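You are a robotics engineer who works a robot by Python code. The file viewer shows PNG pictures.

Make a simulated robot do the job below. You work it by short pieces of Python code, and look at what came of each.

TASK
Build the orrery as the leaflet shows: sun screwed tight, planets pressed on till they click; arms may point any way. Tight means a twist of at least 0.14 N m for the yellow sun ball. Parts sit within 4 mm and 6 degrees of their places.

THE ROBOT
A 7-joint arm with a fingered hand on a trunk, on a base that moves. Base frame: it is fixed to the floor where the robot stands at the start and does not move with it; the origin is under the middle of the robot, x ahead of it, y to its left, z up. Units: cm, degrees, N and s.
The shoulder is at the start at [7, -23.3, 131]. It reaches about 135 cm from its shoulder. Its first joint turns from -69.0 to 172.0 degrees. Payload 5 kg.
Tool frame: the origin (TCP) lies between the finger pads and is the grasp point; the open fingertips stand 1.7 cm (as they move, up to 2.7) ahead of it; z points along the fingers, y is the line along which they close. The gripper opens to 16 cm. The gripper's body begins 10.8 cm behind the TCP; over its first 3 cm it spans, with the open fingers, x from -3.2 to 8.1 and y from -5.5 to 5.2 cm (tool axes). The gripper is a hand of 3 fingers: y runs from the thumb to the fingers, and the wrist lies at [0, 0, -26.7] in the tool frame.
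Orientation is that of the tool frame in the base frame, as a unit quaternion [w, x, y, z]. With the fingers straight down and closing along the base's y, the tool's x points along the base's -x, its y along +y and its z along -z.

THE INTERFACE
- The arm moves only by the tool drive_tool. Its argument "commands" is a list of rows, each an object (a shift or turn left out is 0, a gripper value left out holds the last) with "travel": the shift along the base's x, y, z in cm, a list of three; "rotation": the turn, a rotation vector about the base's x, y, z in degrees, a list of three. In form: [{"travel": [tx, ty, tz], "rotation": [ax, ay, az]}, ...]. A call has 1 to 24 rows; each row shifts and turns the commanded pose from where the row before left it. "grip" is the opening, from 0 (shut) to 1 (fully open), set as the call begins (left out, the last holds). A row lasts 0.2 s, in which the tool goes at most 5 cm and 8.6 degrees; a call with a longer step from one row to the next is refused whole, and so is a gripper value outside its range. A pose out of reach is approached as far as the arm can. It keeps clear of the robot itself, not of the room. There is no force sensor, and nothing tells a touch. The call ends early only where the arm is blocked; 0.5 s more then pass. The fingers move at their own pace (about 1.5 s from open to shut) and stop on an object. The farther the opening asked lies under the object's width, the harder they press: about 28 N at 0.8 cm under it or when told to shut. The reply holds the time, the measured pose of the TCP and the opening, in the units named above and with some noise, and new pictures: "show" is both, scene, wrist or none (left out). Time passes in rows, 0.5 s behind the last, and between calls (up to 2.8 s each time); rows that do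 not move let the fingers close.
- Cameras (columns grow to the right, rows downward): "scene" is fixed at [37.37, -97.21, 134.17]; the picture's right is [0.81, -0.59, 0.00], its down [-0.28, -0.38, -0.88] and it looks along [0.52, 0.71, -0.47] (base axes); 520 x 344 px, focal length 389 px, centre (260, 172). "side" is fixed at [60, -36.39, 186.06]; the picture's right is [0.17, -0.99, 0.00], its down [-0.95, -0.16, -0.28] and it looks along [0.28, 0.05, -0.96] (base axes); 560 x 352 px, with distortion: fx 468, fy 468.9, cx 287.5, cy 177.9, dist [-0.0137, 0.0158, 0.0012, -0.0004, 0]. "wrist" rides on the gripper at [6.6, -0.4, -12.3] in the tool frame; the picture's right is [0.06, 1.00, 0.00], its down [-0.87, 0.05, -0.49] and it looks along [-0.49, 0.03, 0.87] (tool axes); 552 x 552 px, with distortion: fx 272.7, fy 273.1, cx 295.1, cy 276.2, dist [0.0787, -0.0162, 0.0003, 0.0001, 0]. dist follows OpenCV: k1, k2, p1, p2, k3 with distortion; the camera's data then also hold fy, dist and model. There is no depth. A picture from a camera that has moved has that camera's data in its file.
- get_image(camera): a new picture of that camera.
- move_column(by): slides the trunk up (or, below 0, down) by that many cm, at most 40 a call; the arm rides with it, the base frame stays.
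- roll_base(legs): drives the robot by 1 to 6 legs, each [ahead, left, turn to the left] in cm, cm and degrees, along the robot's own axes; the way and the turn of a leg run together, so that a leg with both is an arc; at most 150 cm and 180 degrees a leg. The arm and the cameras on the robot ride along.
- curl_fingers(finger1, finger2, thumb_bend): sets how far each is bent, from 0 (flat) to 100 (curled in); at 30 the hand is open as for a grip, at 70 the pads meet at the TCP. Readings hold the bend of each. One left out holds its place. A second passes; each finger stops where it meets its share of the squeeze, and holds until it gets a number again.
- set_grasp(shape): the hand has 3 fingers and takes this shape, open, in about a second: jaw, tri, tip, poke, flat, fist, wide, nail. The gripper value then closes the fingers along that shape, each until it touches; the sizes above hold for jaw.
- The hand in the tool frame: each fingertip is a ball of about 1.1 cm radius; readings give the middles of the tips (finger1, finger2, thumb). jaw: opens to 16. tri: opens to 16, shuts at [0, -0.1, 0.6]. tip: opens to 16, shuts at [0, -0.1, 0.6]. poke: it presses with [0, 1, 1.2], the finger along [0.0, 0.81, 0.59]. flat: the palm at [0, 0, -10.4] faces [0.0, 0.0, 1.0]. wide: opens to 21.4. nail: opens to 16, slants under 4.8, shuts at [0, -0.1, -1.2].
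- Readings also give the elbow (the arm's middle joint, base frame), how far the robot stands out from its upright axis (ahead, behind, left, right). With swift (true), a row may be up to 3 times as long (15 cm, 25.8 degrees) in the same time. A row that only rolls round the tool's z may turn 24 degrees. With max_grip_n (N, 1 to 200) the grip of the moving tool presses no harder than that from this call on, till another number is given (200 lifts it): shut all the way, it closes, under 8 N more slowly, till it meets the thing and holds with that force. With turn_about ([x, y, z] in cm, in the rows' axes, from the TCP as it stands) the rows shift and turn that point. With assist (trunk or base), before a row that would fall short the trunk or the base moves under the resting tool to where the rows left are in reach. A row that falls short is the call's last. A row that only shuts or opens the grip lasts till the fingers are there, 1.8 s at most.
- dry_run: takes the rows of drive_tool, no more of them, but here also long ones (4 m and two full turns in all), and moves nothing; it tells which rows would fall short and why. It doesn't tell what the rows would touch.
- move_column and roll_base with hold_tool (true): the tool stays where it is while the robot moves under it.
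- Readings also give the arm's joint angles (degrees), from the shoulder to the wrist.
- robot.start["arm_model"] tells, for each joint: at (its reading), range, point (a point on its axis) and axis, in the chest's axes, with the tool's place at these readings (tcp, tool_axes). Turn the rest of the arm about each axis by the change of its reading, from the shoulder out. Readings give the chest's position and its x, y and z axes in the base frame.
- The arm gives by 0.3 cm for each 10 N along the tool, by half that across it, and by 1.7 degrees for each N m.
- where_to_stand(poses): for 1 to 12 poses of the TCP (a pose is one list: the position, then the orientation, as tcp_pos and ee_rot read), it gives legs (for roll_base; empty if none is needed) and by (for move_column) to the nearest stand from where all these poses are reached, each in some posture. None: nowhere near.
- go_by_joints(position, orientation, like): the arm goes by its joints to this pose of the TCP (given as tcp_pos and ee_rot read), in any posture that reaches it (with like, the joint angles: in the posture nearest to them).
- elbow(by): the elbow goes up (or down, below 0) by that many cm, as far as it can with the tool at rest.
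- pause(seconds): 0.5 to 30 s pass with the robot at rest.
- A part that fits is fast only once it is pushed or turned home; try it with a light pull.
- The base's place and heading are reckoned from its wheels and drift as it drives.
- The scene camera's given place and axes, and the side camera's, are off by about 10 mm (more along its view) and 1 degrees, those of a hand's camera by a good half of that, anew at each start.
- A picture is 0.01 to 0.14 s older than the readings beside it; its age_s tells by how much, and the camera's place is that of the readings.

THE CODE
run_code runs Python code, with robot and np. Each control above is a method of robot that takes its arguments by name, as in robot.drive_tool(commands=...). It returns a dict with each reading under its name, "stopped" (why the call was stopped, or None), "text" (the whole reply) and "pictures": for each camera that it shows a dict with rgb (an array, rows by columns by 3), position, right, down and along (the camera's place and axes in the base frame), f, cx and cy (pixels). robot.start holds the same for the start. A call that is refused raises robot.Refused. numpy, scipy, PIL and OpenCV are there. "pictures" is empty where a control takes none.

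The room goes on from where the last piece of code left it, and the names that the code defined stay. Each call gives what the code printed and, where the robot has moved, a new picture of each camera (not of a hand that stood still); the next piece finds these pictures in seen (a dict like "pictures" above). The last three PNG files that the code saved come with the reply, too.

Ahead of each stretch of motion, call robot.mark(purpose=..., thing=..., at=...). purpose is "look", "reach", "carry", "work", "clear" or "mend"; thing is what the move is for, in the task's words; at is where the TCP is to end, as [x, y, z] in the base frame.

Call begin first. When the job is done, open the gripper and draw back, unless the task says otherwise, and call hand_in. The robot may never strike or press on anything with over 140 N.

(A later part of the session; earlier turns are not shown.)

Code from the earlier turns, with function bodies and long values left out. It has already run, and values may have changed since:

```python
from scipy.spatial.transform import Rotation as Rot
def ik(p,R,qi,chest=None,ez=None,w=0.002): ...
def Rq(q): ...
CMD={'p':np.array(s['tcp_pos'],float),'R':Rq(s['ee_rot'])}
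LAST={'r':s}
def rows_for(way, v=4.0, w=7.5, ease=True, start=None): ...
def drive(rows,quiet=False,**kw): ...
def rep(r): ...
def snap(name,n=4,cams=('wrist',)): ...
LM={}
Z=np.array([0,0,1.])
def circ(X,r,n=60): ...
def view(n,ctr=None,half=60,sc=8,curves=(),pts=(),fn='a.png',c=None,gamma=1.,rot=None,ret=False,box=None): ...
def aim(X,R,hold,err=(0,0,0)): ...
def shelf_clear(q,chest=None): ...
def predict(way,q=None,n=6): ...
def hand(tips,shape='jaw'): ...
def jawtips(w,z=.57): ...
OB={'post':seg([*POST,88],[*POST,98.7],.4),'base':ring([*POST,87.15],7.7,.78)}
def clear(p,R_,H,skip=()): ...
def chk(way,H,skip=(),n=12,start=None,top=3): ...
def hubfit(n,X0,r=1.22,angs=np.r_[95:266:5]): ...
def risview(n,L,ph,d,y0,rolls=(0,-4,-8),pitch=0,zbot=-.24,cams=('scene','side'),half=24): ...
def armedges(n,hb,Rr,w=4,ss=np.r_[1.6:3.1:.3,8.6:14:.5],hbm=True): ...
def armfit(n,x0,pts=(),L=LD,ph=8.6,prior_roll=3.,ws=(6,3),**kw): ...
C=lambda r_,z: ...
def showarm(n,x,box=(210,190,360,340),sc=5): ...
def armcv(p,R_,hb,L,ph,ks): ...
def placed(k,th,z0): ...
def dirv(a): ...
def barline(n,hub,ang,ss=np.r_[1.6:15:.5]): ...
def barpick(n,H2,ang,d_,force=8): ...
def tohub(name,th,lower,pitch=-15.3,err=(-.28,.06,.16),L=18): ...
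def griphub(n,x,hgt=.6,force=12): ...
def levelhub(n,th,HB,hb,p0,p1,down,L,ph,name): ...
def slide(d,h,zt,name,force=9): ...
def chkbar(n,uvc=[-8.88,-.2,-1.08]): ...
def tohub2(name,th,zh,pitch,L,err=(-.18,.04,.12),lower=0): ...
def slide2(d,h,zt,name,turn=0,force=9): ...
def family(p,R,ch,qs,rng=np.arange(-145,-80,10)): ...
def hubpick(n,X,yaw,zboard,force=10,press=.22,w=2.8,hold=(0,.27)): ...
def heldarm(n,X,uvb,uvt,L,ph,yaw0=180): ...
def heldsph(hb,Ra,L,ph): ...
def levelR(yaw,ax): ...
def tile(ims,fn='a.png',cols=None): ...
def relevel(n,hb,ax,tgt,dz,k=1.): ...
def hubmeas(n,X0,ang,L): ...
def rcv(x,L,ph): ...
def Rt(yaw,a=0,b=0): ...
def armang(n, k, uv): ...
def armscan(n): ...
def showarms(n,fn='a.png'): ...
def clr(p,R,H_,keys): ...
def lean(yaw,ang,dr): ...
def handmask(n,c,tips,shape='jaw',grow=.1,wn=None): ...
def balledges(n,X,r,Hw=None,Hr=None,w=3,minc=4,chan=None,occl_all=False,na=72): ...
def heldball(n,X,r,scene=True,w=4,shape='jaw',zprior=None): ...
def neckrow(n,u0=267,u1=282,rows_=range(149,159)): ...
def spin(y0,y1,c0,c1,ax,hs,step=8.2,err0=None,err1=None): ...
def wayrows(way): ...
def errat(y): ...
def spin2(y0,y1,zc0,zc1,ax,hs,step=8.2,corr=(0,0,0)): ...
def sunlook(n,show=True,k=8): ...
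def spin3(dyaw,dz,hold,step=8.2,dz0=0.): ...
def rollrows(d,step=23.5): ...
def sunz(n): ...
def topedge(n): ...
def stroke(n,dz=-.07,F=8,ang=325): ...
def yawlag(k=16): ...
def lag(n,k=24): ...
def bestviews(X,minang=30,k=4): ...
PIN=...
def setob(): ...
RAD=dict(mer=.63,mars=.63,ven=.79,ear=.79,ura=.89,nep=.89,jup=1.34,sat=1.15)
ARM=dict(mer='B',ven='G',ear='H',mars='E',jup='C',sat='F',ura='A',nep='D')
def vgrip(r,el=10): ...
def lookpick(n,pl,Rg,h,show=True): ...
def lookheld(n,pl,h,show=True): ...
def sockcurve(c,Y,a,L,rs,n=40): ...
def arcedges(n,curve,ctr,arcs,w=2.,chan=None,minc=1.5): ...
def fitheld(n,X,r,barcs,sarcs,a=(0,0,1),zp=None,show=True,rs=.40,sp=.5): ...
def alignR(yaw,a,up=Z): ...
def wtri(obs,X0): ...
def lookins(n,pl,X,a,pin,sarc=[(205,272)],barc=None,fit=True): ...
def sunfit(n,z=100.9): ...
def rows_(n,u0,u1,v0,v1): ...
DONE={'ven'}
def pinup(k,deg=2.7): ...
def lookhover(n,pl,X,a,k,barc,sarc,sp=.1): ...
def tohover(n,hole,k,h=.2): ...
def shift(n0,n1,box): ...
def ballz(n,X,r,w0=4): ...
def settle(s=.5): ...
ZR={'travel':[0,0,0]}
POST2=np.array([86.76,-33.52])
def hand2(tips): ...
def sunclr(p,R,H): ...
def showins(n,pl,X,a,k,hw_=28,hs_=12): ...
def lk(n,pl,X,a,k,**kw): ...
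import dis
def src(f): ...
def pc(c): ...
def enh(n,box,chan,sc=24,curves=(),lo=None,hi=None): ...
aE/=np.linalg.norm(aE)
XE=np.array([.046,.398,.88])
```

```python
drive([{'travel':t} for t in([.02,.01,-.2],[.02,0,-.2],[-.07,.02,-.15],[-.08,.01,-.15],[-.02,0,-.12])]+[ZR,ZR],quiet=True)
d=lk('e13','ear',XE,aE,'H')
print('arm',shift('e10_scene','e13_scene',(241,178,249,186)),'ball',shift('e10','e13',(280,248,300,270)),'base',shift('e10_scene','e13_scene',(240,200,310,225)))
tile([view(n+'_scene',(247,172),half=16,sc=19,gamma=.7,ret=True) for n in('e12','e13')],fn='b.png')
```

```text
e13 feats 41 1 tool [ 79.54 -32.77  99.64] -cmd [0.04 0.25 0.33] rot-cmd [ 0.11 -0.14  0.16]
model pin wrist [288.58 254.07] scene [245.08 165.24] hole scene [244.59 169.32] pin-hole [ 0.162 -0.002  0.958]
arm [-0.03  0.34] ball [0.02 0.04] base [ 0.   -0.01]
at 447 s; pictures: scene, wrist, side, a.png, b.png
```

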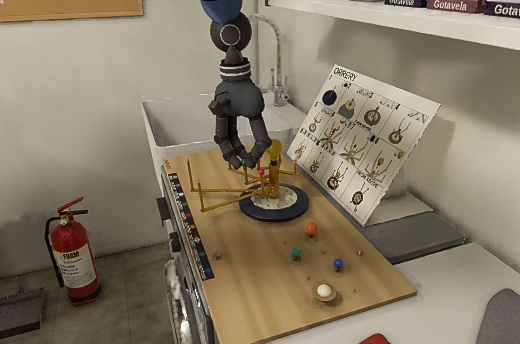

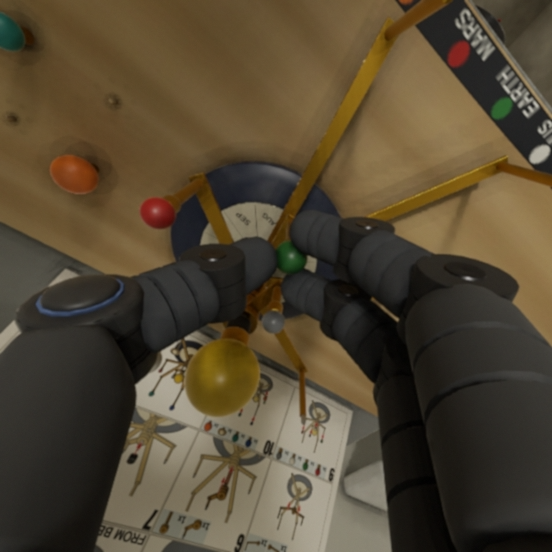

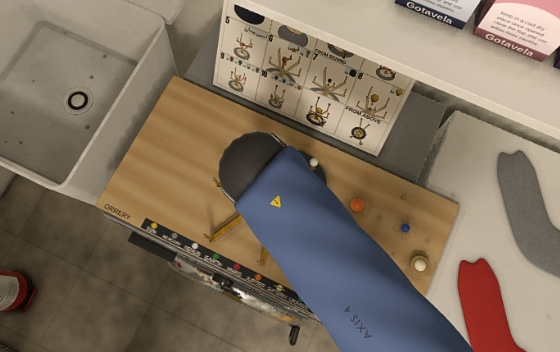

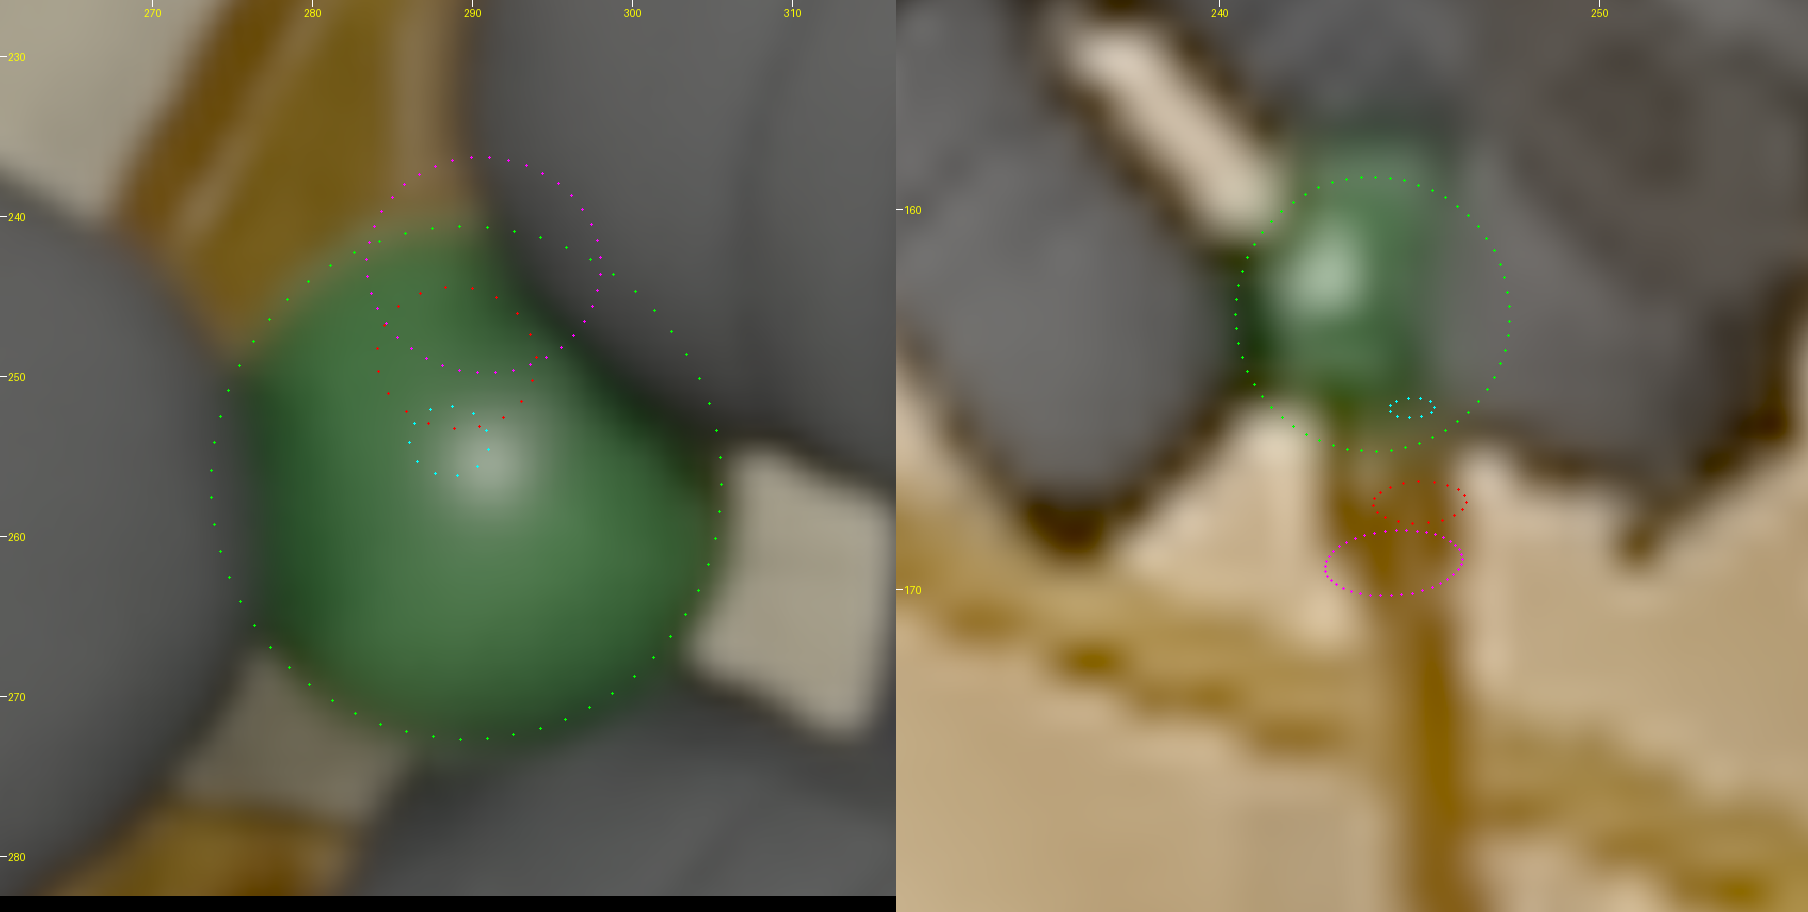

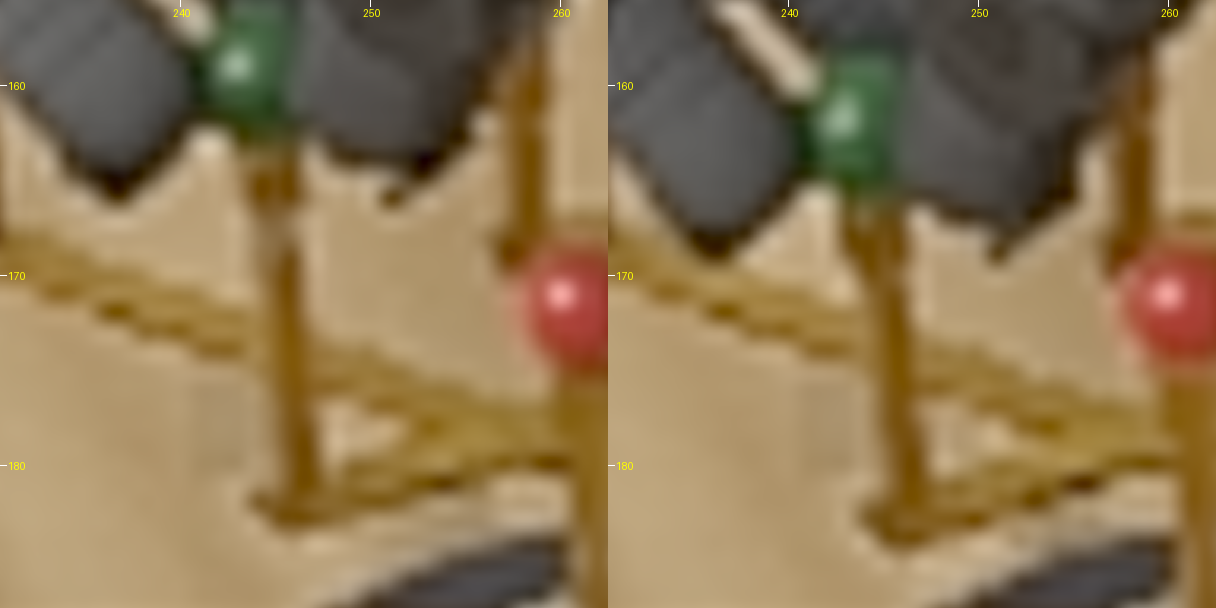

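```python
drive([{'travel':t} for t in([-.04,.01,-.11],[-.02,0,-.1])]+[ZR,ZR],quiet=True)
d=lk('e14','ear',XE,aE,'H')
print('arm',shift('e10_scene','e14_scene',(241,178,249,186)),'ball',shift('e10','e14',(280,248,300,270)),'base',shift('e10_scene','e14_scene',(240,200,310,225)),'mars',shift('e10_scene','e14_scene',(257,169,266,177)))
```

```text
e14 feats 40 1 tool [ 79.46 -32.8   99.44] -cmd [0.02 0.22 0.34] rot-cmd [ 0.13 -0.11  0.19]
model pin wrist [288.2  257.36] scene [245.08 165.24] hole scene [244.37 170.25] pin-hole [0.245 0.02  1.153]
arm [0.01 0.01] ball [0.26 0.03] base [ 0.01 -0.01] mars [-0.16  0.07]
at 448 s; pictures: scene, wrist, side, a.png
```

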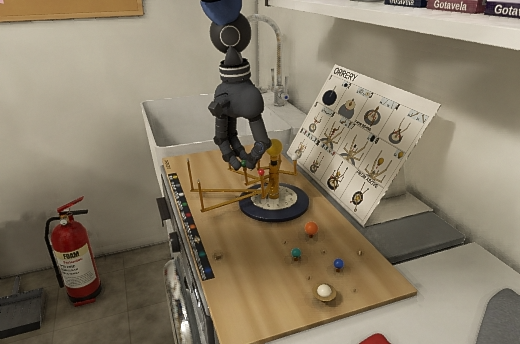

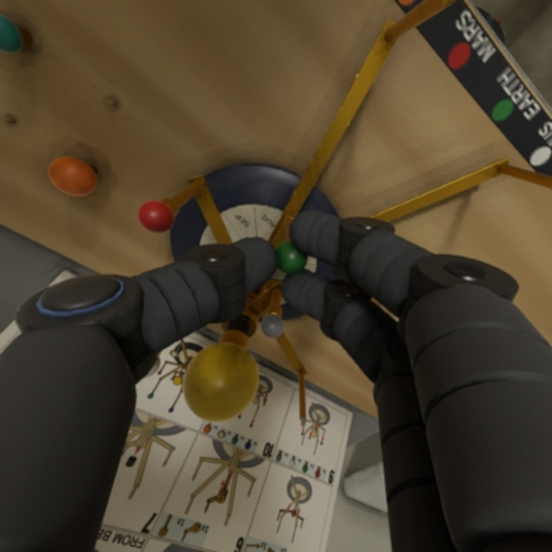

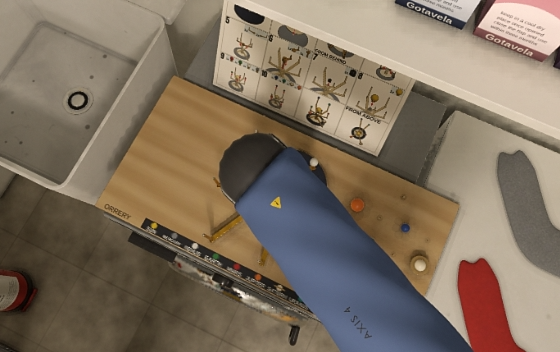

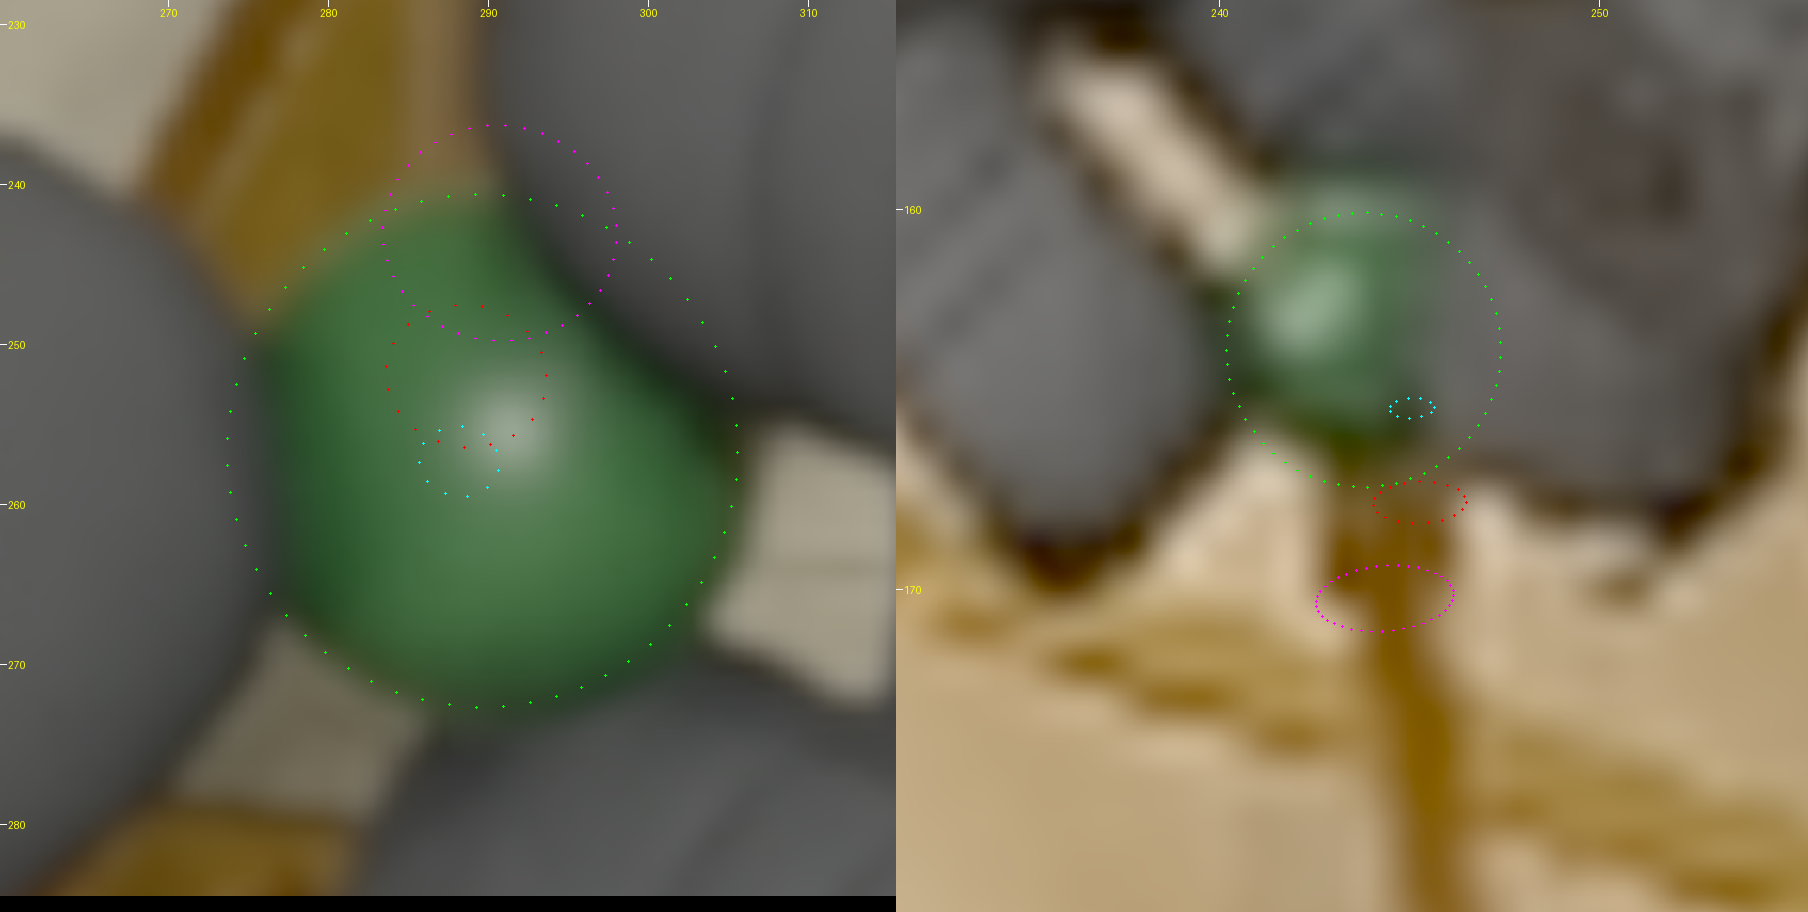

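```python
drive([{'travel':[-.02,0,-.13]},ZR,ZR])
d=lk('e15','ear',XE,aE,'H')
print('ball',shift('e10','e15',(280,248,300,270)),'base',shift('e10_scene','e15_scene',(240,200,310,225)),'mars',shift('e10_scene','e15_scene',(257,169,266,177)))
```

```text
t 448.7 cmd [ 79.42 -33.01  98.97] tcp [79.32, -32.73, 99.39] err [-0.1   0.28  0.42] rot err [ 0.08 -0.07  0.19] yaw 18.3 grip 0.32 jaw
   q [115.6, 44.2, -123.2, 102.9, -69.7, 9.9, 37.9] tips [[1.5, 1.34, 0.68], [-1.52, 1.05, 0.58], [0.0, -1.42, 0.51]] bend [69.0, 70.0, 69.0] chest [0.66, -0.51, 130.95]
e15 feats 37 1 tool [ 79.41 -32.8   99.37] -cmd [-0.01  0.21  0.41] rot-cmd [ 0.14 -0.12  0.18]
model pin wrist [287.77 258.79] scene [245.08 165.24] hole scene [244.18 170.58] pin-hole [0.297 0.021 1.218]
ball [0.2  0.21] base [ 0.01 -0.02] mars [-0.02  0.01]
at 449 s; pictures: scene, wrist, side, a.png
```

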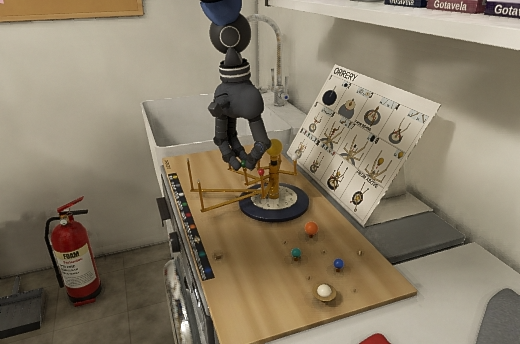

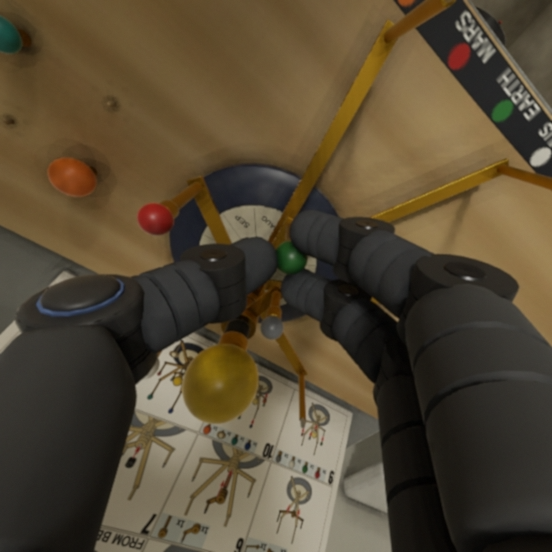

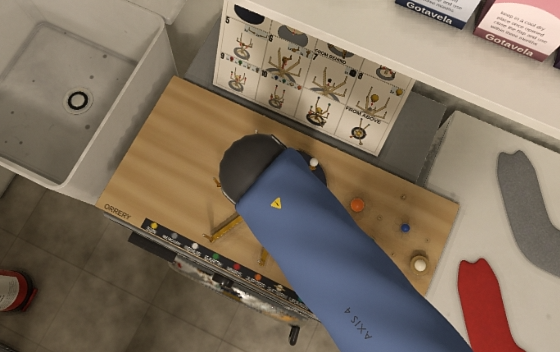

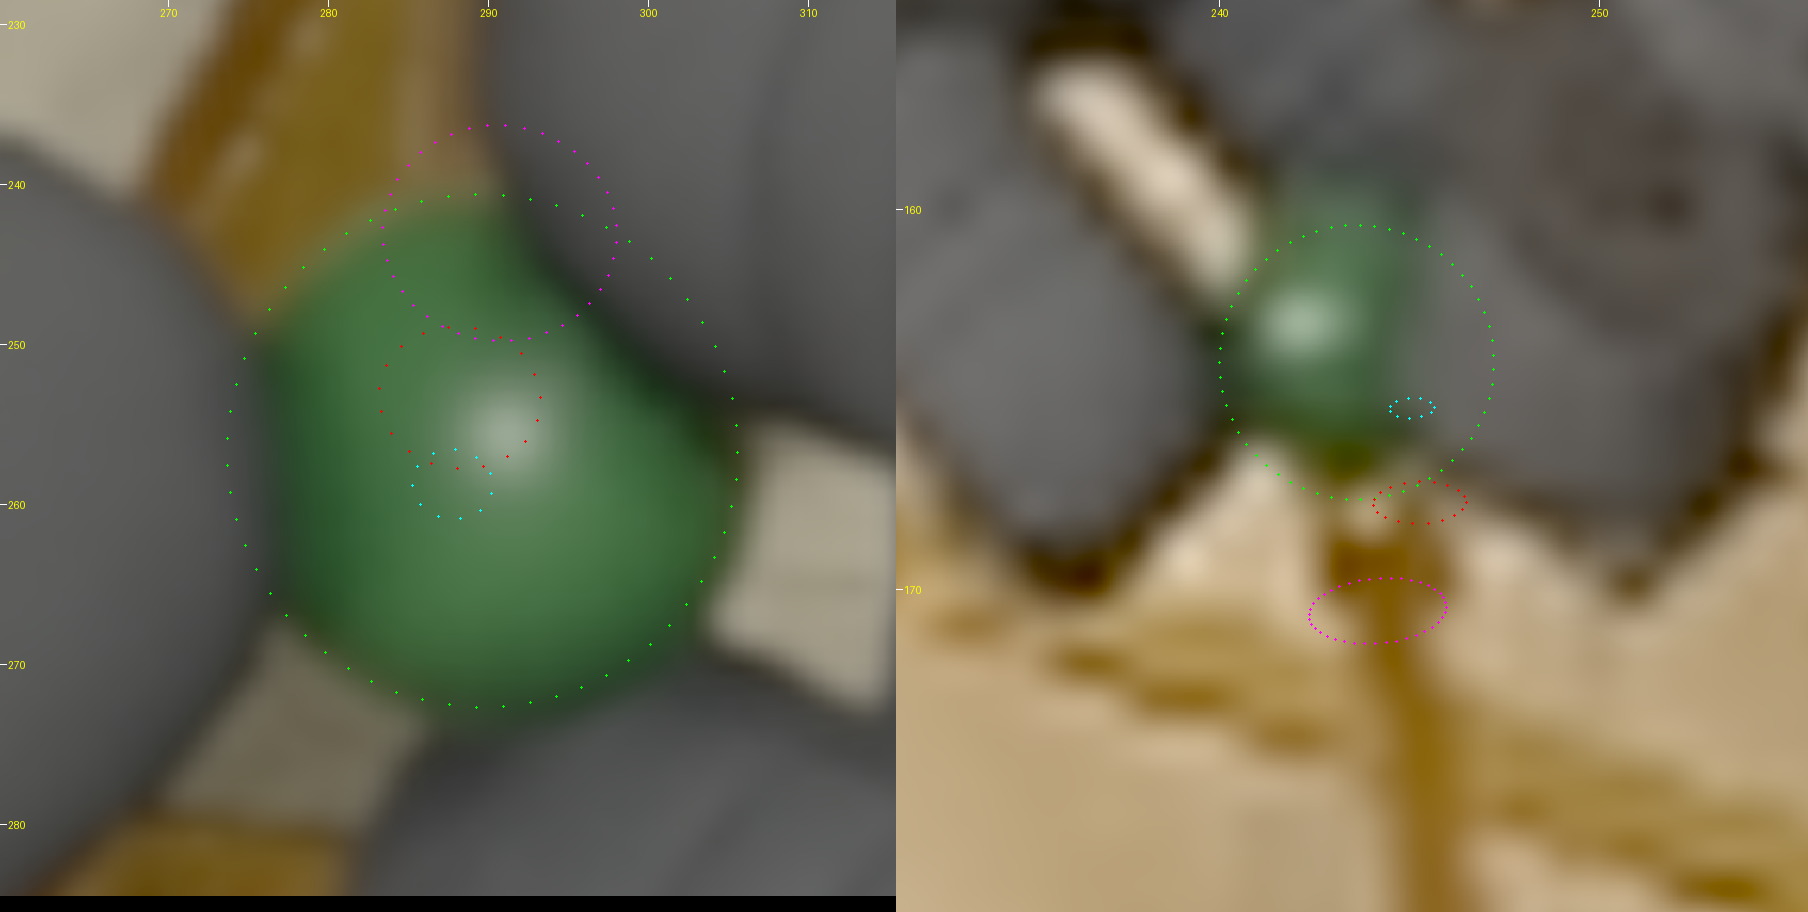

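```python
robot.mark(purpose='work',thing='light pull on Earth to check the click',at=[80.0,-33.08,100.3])
inw=np.r_[POST2-PIN['H'][:2],0]; inw/=np.linalg.norm(inw)
drive([{'travel':[float(x) for x in inw*a+Z*b]} for a,b in((.15,.4),(.2,.35),(.2,.3),(.05,.3))]+[ZR,ZR])
d=lk('e16','ear',XE,aE,'H')
print('ball',shift('e10','e16',(280,248,300,270)),'base',shift('e10_scene','e16_scene',(240,200,310,225)),'mars',shift('e10_scene','e16_scene',(257,169,266,177)))
tile([view(n+'_scene',(250,172),half=18,sc=17,gamma=.7,ret=True) for n in('e12','e15','e16')],fn='b.png')
```

```text
t 450.4 cmd [ 80.01 -33.1  100.32] tcp [79.99, -32.88, 100.5] err [-0.02  0.22  0.18] rot err [-0.23 -0.24  0.07] yaw 18.2 grip 0.27 jaw
   q [117.0, 43.7, -123.8, 102.4, -69.8, 10.8, 37.7] tips [[1.49, 1.29, 0.59], [-1.52, 1.05, 0.58], [0.0, -1.42, 0.51]] bend [69.0, 70.0, 69.0] chest [0.74, -0.64, 130.87]
e16 feats 51 2 tool [ 80.01 -32.89 100.54] -cmd [-0.01  0.21  0.22] rot-cmd [-0.1  -0.33  0.19]
model pin wrist [294.85 239.68] scene [245.08 165.24] hole scene [246.56 165.28] pin-hole [-0.308  0.124  0.054]
ball [ 0.04 -0.09] base [ 0.01 -0.  ] mars [-0.31 -0.74]
at 450 s; pictures: scene, wrist, side, a.png, b.png
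```

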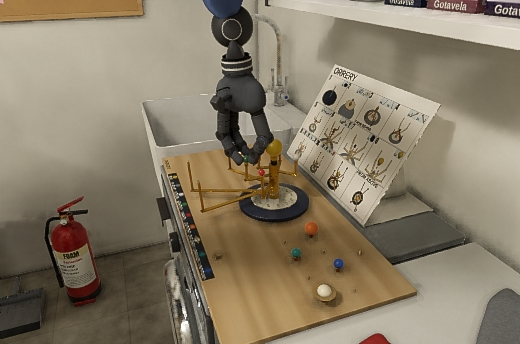

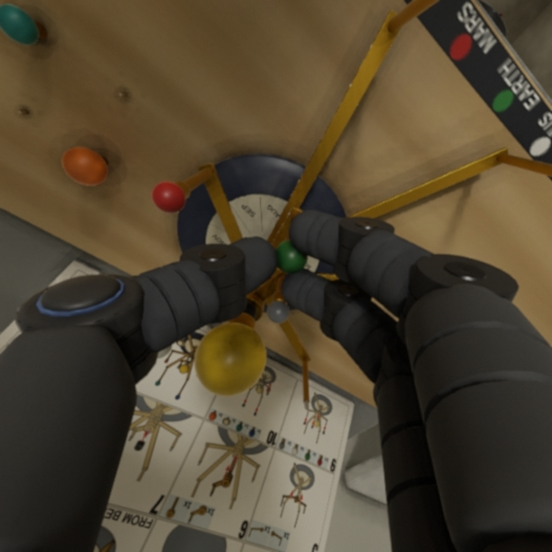

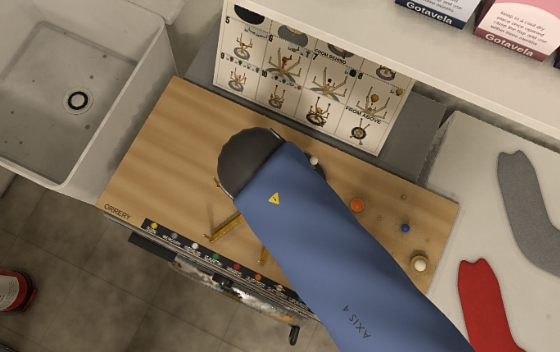

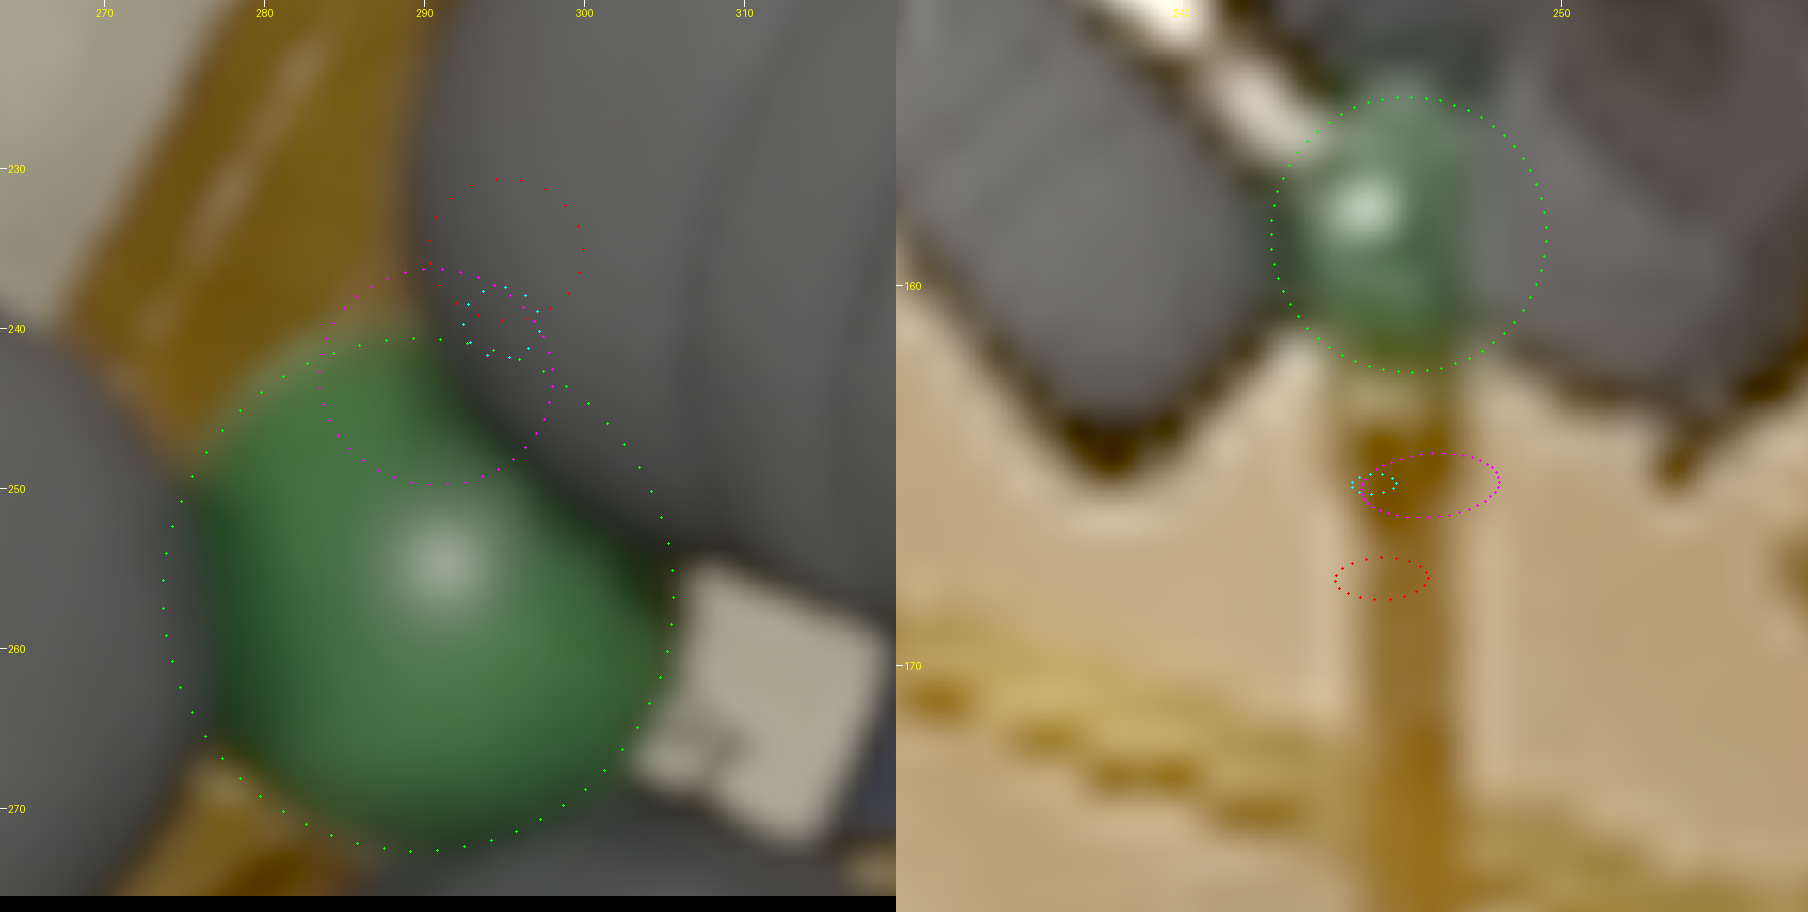

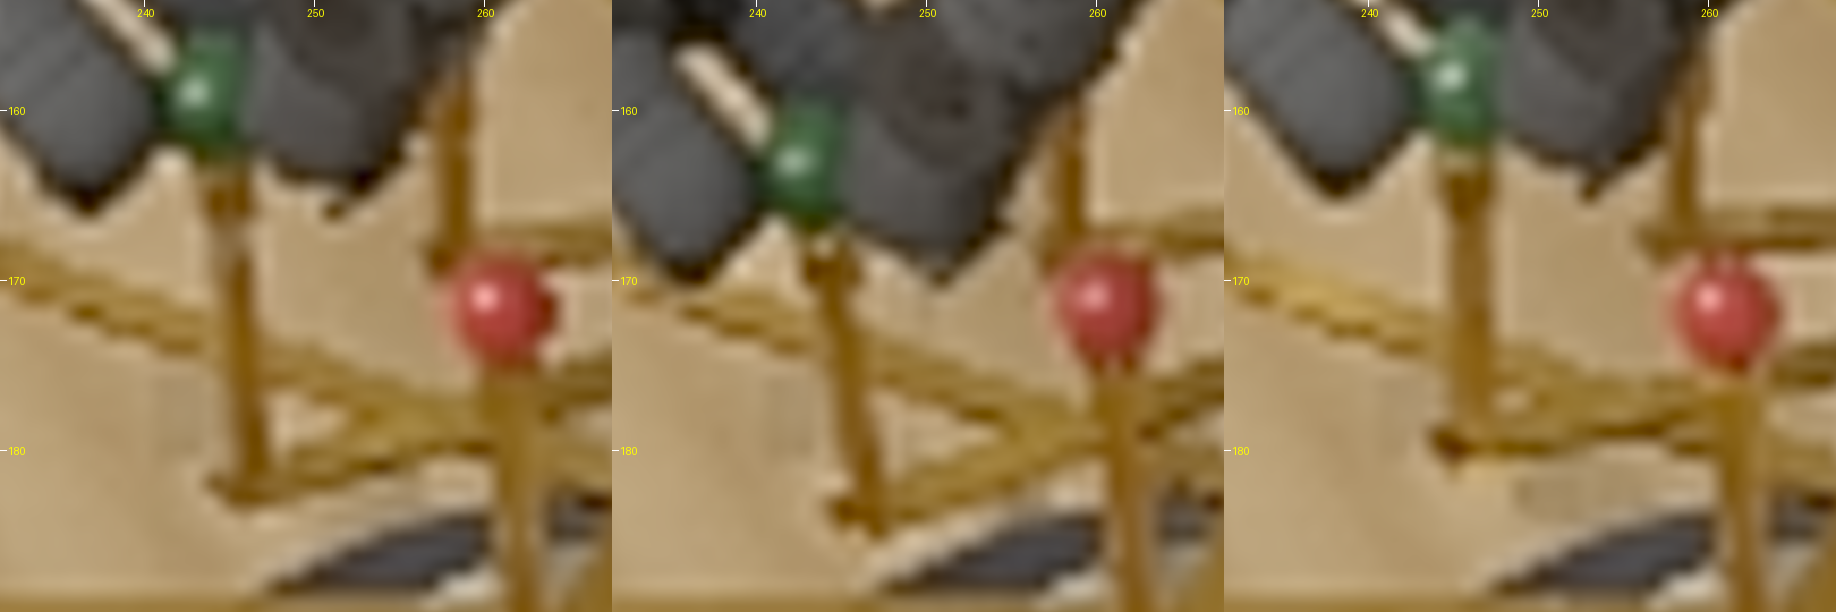

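```python
DONE.add('ear'); EAR=PIN['H']+pinup('H')*(1.63-.7); OB['ear']=np.array([[*EAR,.79]])
a15=np.array([np.sin(np.radians(15)),0,np.cos(np.radians(15))])
for pl_ in('jup','ura','nep'):
    r=RAD[pl_]; h,t,w=vgrip(r); print(pl_,h.round(2),np.round(t,2).tolist(),round(w,2))
    H_=hand(jawtips(w+1.4)); k=ARM[pl_]
    for yaw in (-90,-75,-60,-45,-30,-15,0,15,30,45,60,90):
        Rg=alignR(yaw,a15); pp=LM[pl_]-Rg.apply(h); c=clear(pp,Rg,H_,skip=(pl_,)); k1=min(c,key=c.get)
        Rq=alignR(yaw,a15,pinup(k)); pq=PIN[k]+pinup(k)*(r+.84-.7-.6)-Rq.apply(h); c2=clear(pq,Rq,H_,skip=('ris'+k,'arm'+k)); k2=min(c2,key=c2.get)
        q1,e1=ik(pp,Rg,np.array(LAST['r']['joint angles']),np.array(LAST['r']['chest position'])); q2,e2=ik(pq+[0,0,3],Rq,np.array(LAST['r']['joint angles']),np.array(LAST['r']['chest position']))
        ch=np.array(LAST['r']['chest position'])
        print('  ',yaw,'pick',k1,round(c[k1],2),'shelf',round(shelf_clear(q1,ch),1),'q6',round(q1[5]),'| place',k2,round(c2[k2],2),'shelf',round(shelf_clear(q2,ch),1),'q',q2.round(0)[4:],round(e2,2))
```

```text
jup [0.   0.19 0.97] [[1.5, 2.07, 0.57], [-1.5, 2.07, 0.57], [0.0, -2.22, 0.49]] 1.98
   -90 pick sun 1.22 shelf 6.9 q6 1 | place sun 6.05 shelf 2.5 q [-84.  19. 134.] 0.0
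   -75 pick mars -0.13 shelf 8.7 q6 -2 | place sun 4.98 shelf 4.2 q [-84.  12. 121.] 0.0
   -60 pick mars -1.17 shelf 10.2 q6 -5 | place sun 3.96 shelf 5.6 q [-82.   9. 109.] 0.0
   -45 pick mars 0.98 shelf 11.5 q6 -6 | place sun 3.2 shelf 6.7 q [-78.   7.  96.] 0.0
   -30 pick base 2.38 shelf 12.3 q6 -6 | place sun 2.92 shelf 7.3 q [-74.   6.  82.] 0.0
   -15 pick base 2.61 shelf 12.8 q6 -4 | place sun 3.3 shelf 7.5 q [-70.   6.  68.] 0.0
   0 pick base 3.14 shelf 12.8 q6 -1 | place sun 4.21 shelf 7.1 q [-67.   8.  53.] 0.0
   15 pick base 3.17 shelf 12.3 q6 3 | place sun 5.44 shelf 6.3 q [-63.  11.  37.] 0.0
   30 pick base 3.31 shelf 11.4 q6 9 | place sun 6.02 shelf 5.1 q [-61.  16.  22.] 0.0
   45 pick base 3.57 shelf 10.1 q6 15 | place sun 5.75 shelf 3.6 q [-58.  21.   6.] 0.0
   60 pick ura 3.24 shelf 8.6 q6 21 | place sun 5.31 shelf 1.8 q [-56.  28.  -9.] 0.0
   90 pick ura 2.14 shelf 5.7 q6 34 | place sun 3.13 shelf -1.9 q [-49.  43. -36.] 0.0
ura [0.   0.27 0.9 ] [[1.5, 1.54, 0.57], [-1.5, 1.54, 0.57], [0.0, -1.69, 0.49]] 0.92
   -90 pick mars 1.43 shelf 12.4 q6 -2 | place ear 5.39 shelf 28.0 q [-83.   6. 163.] 0.0
   -75 pick jup 1.93 shelf 14.2 q6 -6 | place ear 5.5 shelf 29.7 q [-81.   2. 150.] 0.0
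   -60 pick jup 2.38 shelf 15.7 q6 -8 | place ear 5.95 shelf 31.1 q [-79.  -1. 136.] 0.0
   -45 pick jup 2.33 shelf 17.0 q6 -9 | place risD 6.43 shelf 31.9 q [-77.  -4. 121.] 0.0
   -30 pick jup 2.68 shelf 17.8 q6 -9 | place risD 6.66 shelf 32.4 q [-74.  -7. 105.] 0.0
   -15 pick jup 3.25 shelf 18.3 q6 -7 | place risD 7.24 shelf 32.5 q [-72.  -7.  88.] 0.0
   0 pick jup 3.76 shelf 18.3 q6 -4 | place risD 7.18 shelf 32.2 q [-69.  -7.  70.] 0.0
   15 pick nep 3.32 shelf 17.8 q6 0 | place risD 7.42 shelf 31.5 q [-66.  -5.  52.] 0.0
   30 pick nep 2.88 shelf 16.8 q6 5 | place ear 7.61 shelf 30.5 q [-63.  -2.  34.] 0.0
   45 pick nep 2.77 shelf 15.5 q6 11 | place ear 6.8 shelf 29.0 q [-62.   3.  17.] 0.0
   60 pick nep 3.05 shelf 13.9 q6 17 | place ear 5.94 shelf 27.2 q [-61.   7.   1.] 0.0
   90 pick jup 3.23 shelf 10.5 q6 28 | place ear 4.76 shelf 23.5 q [-61.  17. -31.] 0.0
nep [0.   0.27 0.9 ] [[1.5, 1.54, 0.57], [-1.5, 1.54, 0.57], [0.0, -1.69, 0.49]] 0.92
   -90 pick sat 2.65 shelf 6.9 q6 -1 | place risF 6.75 shelf 28.0 q [-84.  10. 168.] 0.0
   -75 pick sat 2.08 shelf 8.7 q6 -4 | place risF 6.77 shelf 29.7 q [-83.   6. 156.] 0.0
   -60 pick sat 1.75 shelf 10.3 q6 -5 | place risF 6.96 shelf 31.1 q [-80.   2. 143.] 0.0
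   -45 pick sat 1.79 shelf 11.6 q6 -6 | place risF 7.47 shelf 32.0 q [-78.  -1. 129.] 0.0
   -30 pick sat 2.16 shelf 12.6 q6 -5 | place risA 7.3 shelf 32.5 q [-75.  -4. 114.] 0.0
   -15 pick ura 2.53 shelf 13.1 q6 -3 | place risA 6.77 shelf 32.6 q [-72.  -5.  98.] 0.0
   0 pick ura 2.21 shelf 13.1 q6 1 | place risA 6.6 shelf 32.3 q [-69.  -6.  80.] 0.0
   15 pick ura 2.41 shelf 12.6 q6 6 | place risA 6.87 shelf 31.6 q [-66.  -4.  63.] 0.0
   30 pick ura 3.06 shelf 11.6 q6 12 | place risA 7.54 shelf 30.5 q [-63.  -2.  45.] 0.0
   45 pick sat 2.76 shelf 10.3 q6 18 | place ear 8.08 shelf 29.0 q [-60.   2.  28.] 0.0
   60 pick sat 1.88 shelf 8.7 q6 24 | place risF 7.8 shelf 27.2 q [-59.   6.  11.] 0.0
   90 pick sat 1.11 shelf 5.4 q6 36 | place risF 6.61 shelf 23.5 q [-57.  16. -21.] 0.0
at 450 s; pictures: none, as the robot has not moved
```

```python
pl='jup'; hJ,tJ,wJ=vgrip(1.34); hJ=np.array([0.03,.25,.9])
Rg=alignR(5,a15); ERRP=np.array([-.05,.22,.25])
ph=aim(LM['jup']+[0,0,2.6],Rg,hJ,ERRP)
P0=CMD['p'].copy(); R0=CMD['R']
w0=[(P0-inw*.15-Z*.35,R0),(P0-inw*.35-Z*.7,R0)]
P1=w0[-1][0]
w1=[(P1+Z*.6,R0),(P1+[-.1,0,1.8],R0)]
w2=[(P1+[-.3,-2,4.2],R0),(np.array([80.5,-44,103.5]),alignR(12,(a15+Z)/2)),(np.array([83.5,-50,99.]),Rg),(ph+[0,-.2,2],Rg),(ph,Rg)]
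Hh=hand(jawtips(wJ+1.4))
chk([(p_+ERRP,R__) for p_,R__ in w0+w1+w2],Hh); predict(w1+w2)
```

```text
-> [ 79.8 -32.9 100.2] [('ear', 0.55), ('mars', 1.28), ('risH', 1.39)]
 -> [ 79.6 -32.8  99.9] [('ear', 0.82), ('mars', 1.13), ('risH', 1.5)]
 -> [ 79.6 -32.8 100.5] [('ear', 0.86), ('mars', 1.15), ('risH', 1.52)]
 -> [ 79.5 -32.8 101.7] [('ear', 1.01), ('mars', 1.42), ('risH', 1.88)]
 -> [ 79.3 -34.8 104.1] [('ear', 1.54), ('mars', 1.88), ('mer', 2.63)]
 -> [ 80.4 -43.8 103.8] [('mars', 2.32), ('ear', 2.63), ('mer', 3.69)]
 -> [ 83.4 -49.8  99.2] [('mars', 3.01), ('risE', 4.3), ('sun', 6.1)]
 -> [ 84.6 -49.3  94. ] [('jup', 2.87), ('mars', 3.6), ('risE', 4.02)]
 -> [ 84.6 -49.1  92. ] [('jup', 1.43), ('mars', 3.61), ('risE', 3.79)]
[ 79.7 -33.  100.2] 18 q [ 117.   44. -124.  103.  -70.   11.   38.] err 0.0 shelf 15.3
[ 79.6 -33.  101.4] 18 q [ 117.   44. -124.  103.  -70.   12.   38.] err 0.0 shelf 15.6
[ 79.4 -35.  103.8] 18 q [ 120.   46. -124.  103.  -72.   13.   36.] err 0.0 shelf 15.3
[ 80.5 -44.  103.5] 12 q [ 121.   53. -126.  100.  -70.   12.   32.] err 0.0 shelf 12.7
[ 83.5 -50.   99. ] 5 q [ 117.   58. -127.   98.  -63.    4.   33.] err 0.0 shelf 11.8
[ 84.7 -49.5  93.7] 5 q [ 113.   57. -127.   96.  -58.    2.   33.] err 0.0 shelf 11.8
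[ 84.7 -49.3  91.7] 5 q [ 111.   56. -127.   96.  -57.    1.   33.] err 0.0 shelf 12.3
at 450 s; pictures: none, as the robot has not moved
```

```python
robot.mark(purpose='clear',thing='Earth',at=[float(x) for x in w1[-1][0]])
drive(wayrows(w0),quiet=True)
drive([ZR,ZR]+wayrows(w1),grip=float((wJ+1.4)/16),max_grip_n=3,quiet=True)
robot.mark(purpose='reach',thing='Jupiter',at=[float(x) for x in ph])
drive(rows_for(w2,v=4.2)+[ZR])
d,Y=lookpick('j1','jup',Rg,hJ)
```

```text
Traceback (most recent call last):
  File "code293", line 6, in <module>
    drive(rows_for(w2,v=4.2)+[ZR])
    ~~~~~^^^^^^^^^^^^^^^^^^^^^^^^^
  File "code7", line 36, in drive
    if not quiet: rep(r)
                  ~~~^^^
  File "code7", line 39, in rep
    R=Rq(r['ee_rot'])
TypeError: 'scipy.spatial.transform._rotation.Rotation' object is not callable
at 455 s; pictures: scene, wrist, side
```

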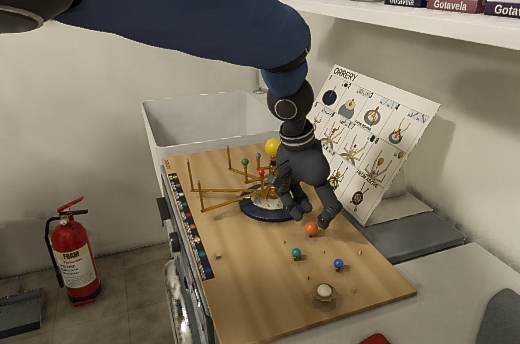

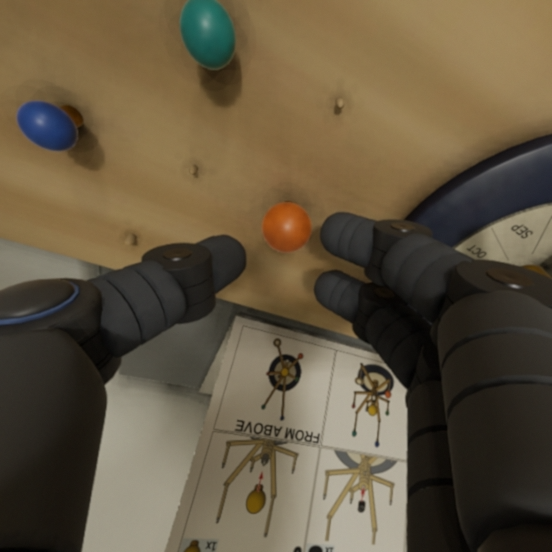

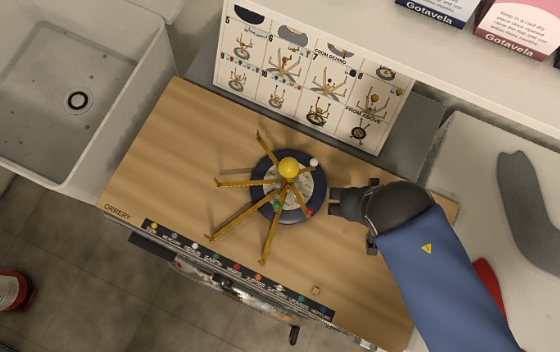

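```python
Rq=lambda q: Rot.from_quat([q[1],q[2],q[3],q[0]])
import types
def gnames(co):
    out=set(i.argval for i in dis.get_instructions(co) if i.opname=='LOAD_GLOBAL')
    for k_ in co.co_consts:
        if isinstance(k_,types.CodeType): out|=gnames(k_)
    return out
used=set()
for nm_,f_ in list(globals().items()):
    if isinstance(f_,types.FunctionType) and f_.__globals__ is globals(): used|=gnames(f_.__code__)
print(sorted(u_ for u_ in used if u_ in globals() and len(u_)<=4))
rep(LAST['r'])
d,Y=lookpick('j1','jup',Rg,hJ)
```

```text
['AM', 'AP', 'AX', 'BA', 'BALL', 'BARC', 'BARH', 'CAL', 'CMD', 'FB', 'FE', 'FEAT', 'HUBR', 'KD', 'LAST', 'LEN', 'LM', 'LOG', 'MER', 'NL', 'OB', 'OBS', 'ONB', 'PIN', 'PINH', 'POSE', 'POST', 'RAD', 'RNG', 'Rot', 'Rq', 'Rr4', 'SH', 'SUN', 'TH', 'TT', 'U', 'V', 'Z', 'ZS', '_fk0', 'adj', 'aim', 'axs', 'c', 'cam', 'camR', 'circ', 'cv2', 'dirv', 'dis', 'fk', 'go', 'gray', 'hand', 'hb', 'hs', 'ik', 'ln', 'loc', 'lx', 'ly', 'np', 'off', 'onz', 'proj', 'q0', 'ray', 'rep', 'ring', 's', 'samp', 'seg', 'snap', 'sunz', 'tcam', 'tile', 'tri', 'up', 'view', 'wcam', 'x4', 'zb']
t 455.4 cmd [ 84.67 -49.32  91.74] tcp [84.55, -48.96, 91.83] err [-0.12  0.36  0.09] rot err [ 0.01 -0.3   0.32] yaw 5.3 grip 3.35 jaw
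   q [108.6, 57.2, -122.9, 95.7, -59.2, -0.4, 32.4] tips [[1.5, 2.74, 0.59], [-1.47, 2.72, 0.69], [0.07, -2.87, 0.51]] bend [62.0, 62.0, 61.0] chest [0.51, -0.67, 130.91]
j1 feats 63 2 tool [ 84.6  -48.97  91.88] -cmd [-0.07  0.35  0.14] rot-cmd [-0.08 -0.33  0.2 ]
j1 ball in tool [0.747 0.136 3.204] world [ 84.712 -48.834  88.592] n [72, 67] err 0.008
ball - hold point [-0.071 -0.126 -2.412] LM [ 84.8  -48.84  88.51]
at 455 s; pictures: a.png
```

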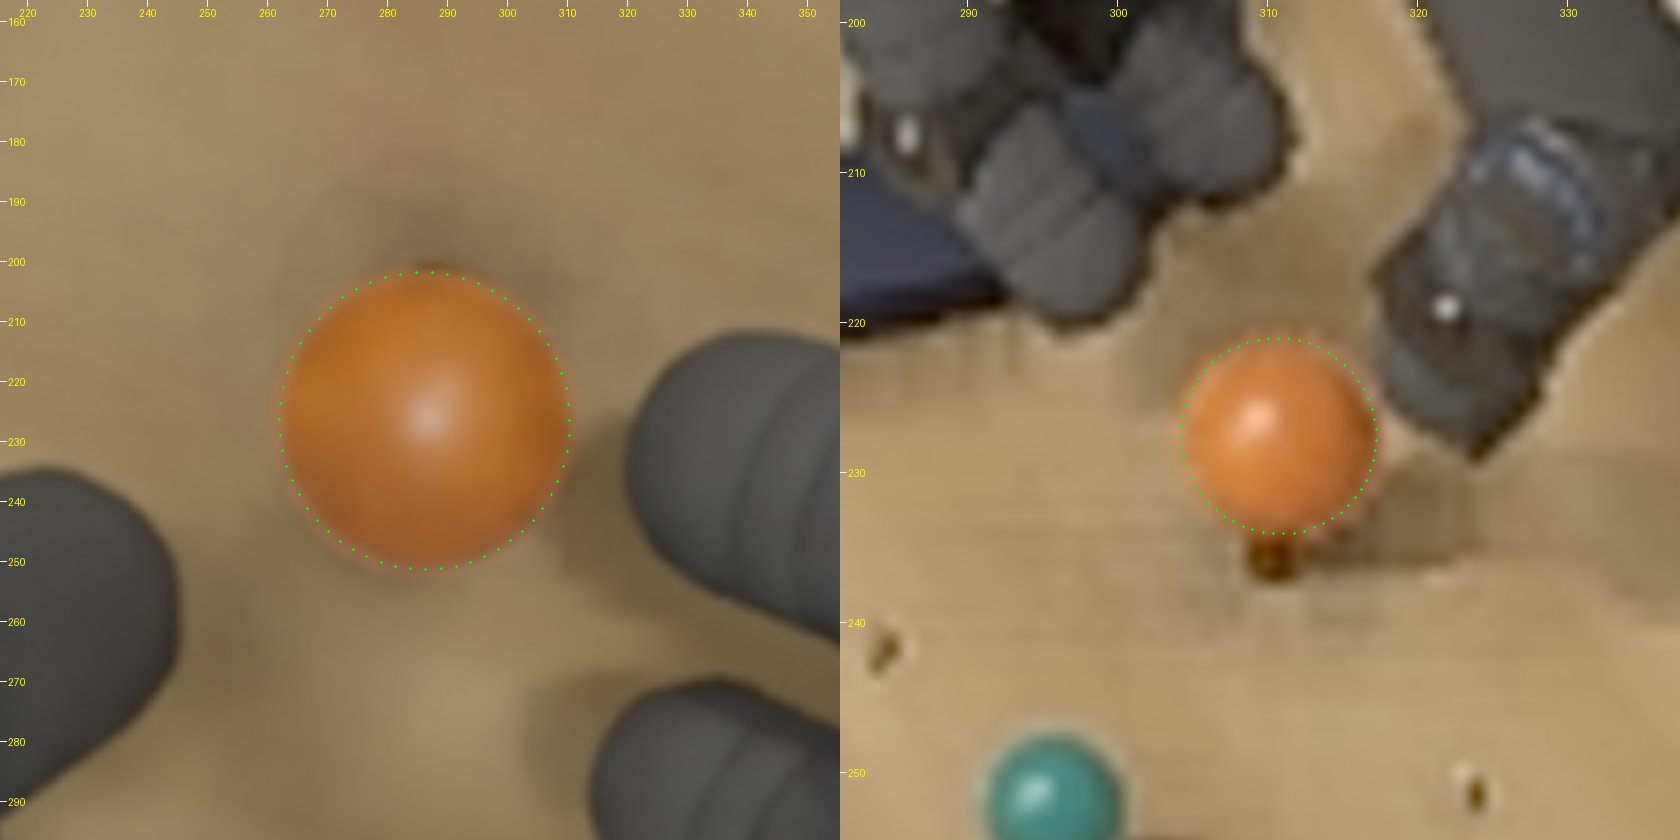

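```python
snap('j1',24,('side',)); snap('j1',24,('scene',))
dd=np.array([-.02,-.11,-2.5])
drive(wayrows([(CMD['p']+dd*[.6,.6,.35],Rg),(CMD['p']+dd*[1,1,.75],Rg),(CMD['p']+dd,Rg)])+[ZR])
d,Y=lookpick('j2','jup',Rg,hJ)
```

```text
t 456.4 cmd [ 84.65 -49.43  89.24] tcp [84.61, -48.95, 89.36] err [-0.04  0.48  0.12] rot err [ 0.01 -0.3   0.32] yaw 5.3 grip 3.35 jaw
   q [106.5, 57.1, -122.8, 95.1, -57.5, -1.4, 32.0] tips [[1.5, 2.74, 0.59], [-1.47, 2.72, 0.69], [0.07, -2.87, 0.51]] bend [62.0, 62.0, 61.0] chest [0.54, -0.66, 130.91]
j2 feats 59 1 tool [ 84.62 -49.04  89.43] -cmd [-0.03  0.39  0.19] rot-cmd [-0.06 -0.26  0.27]
j2 ball in tool [0.152 0.198 0.783] world [ 84.659 -48.837  88.63 ] n [72, 61] err 0.011
ball - hold point [-0.143 -0.065  0.081] LM [ 84.8  -48.84  88.5 ]
at 456 s; pictures: scene, wrist, side, a.png
```

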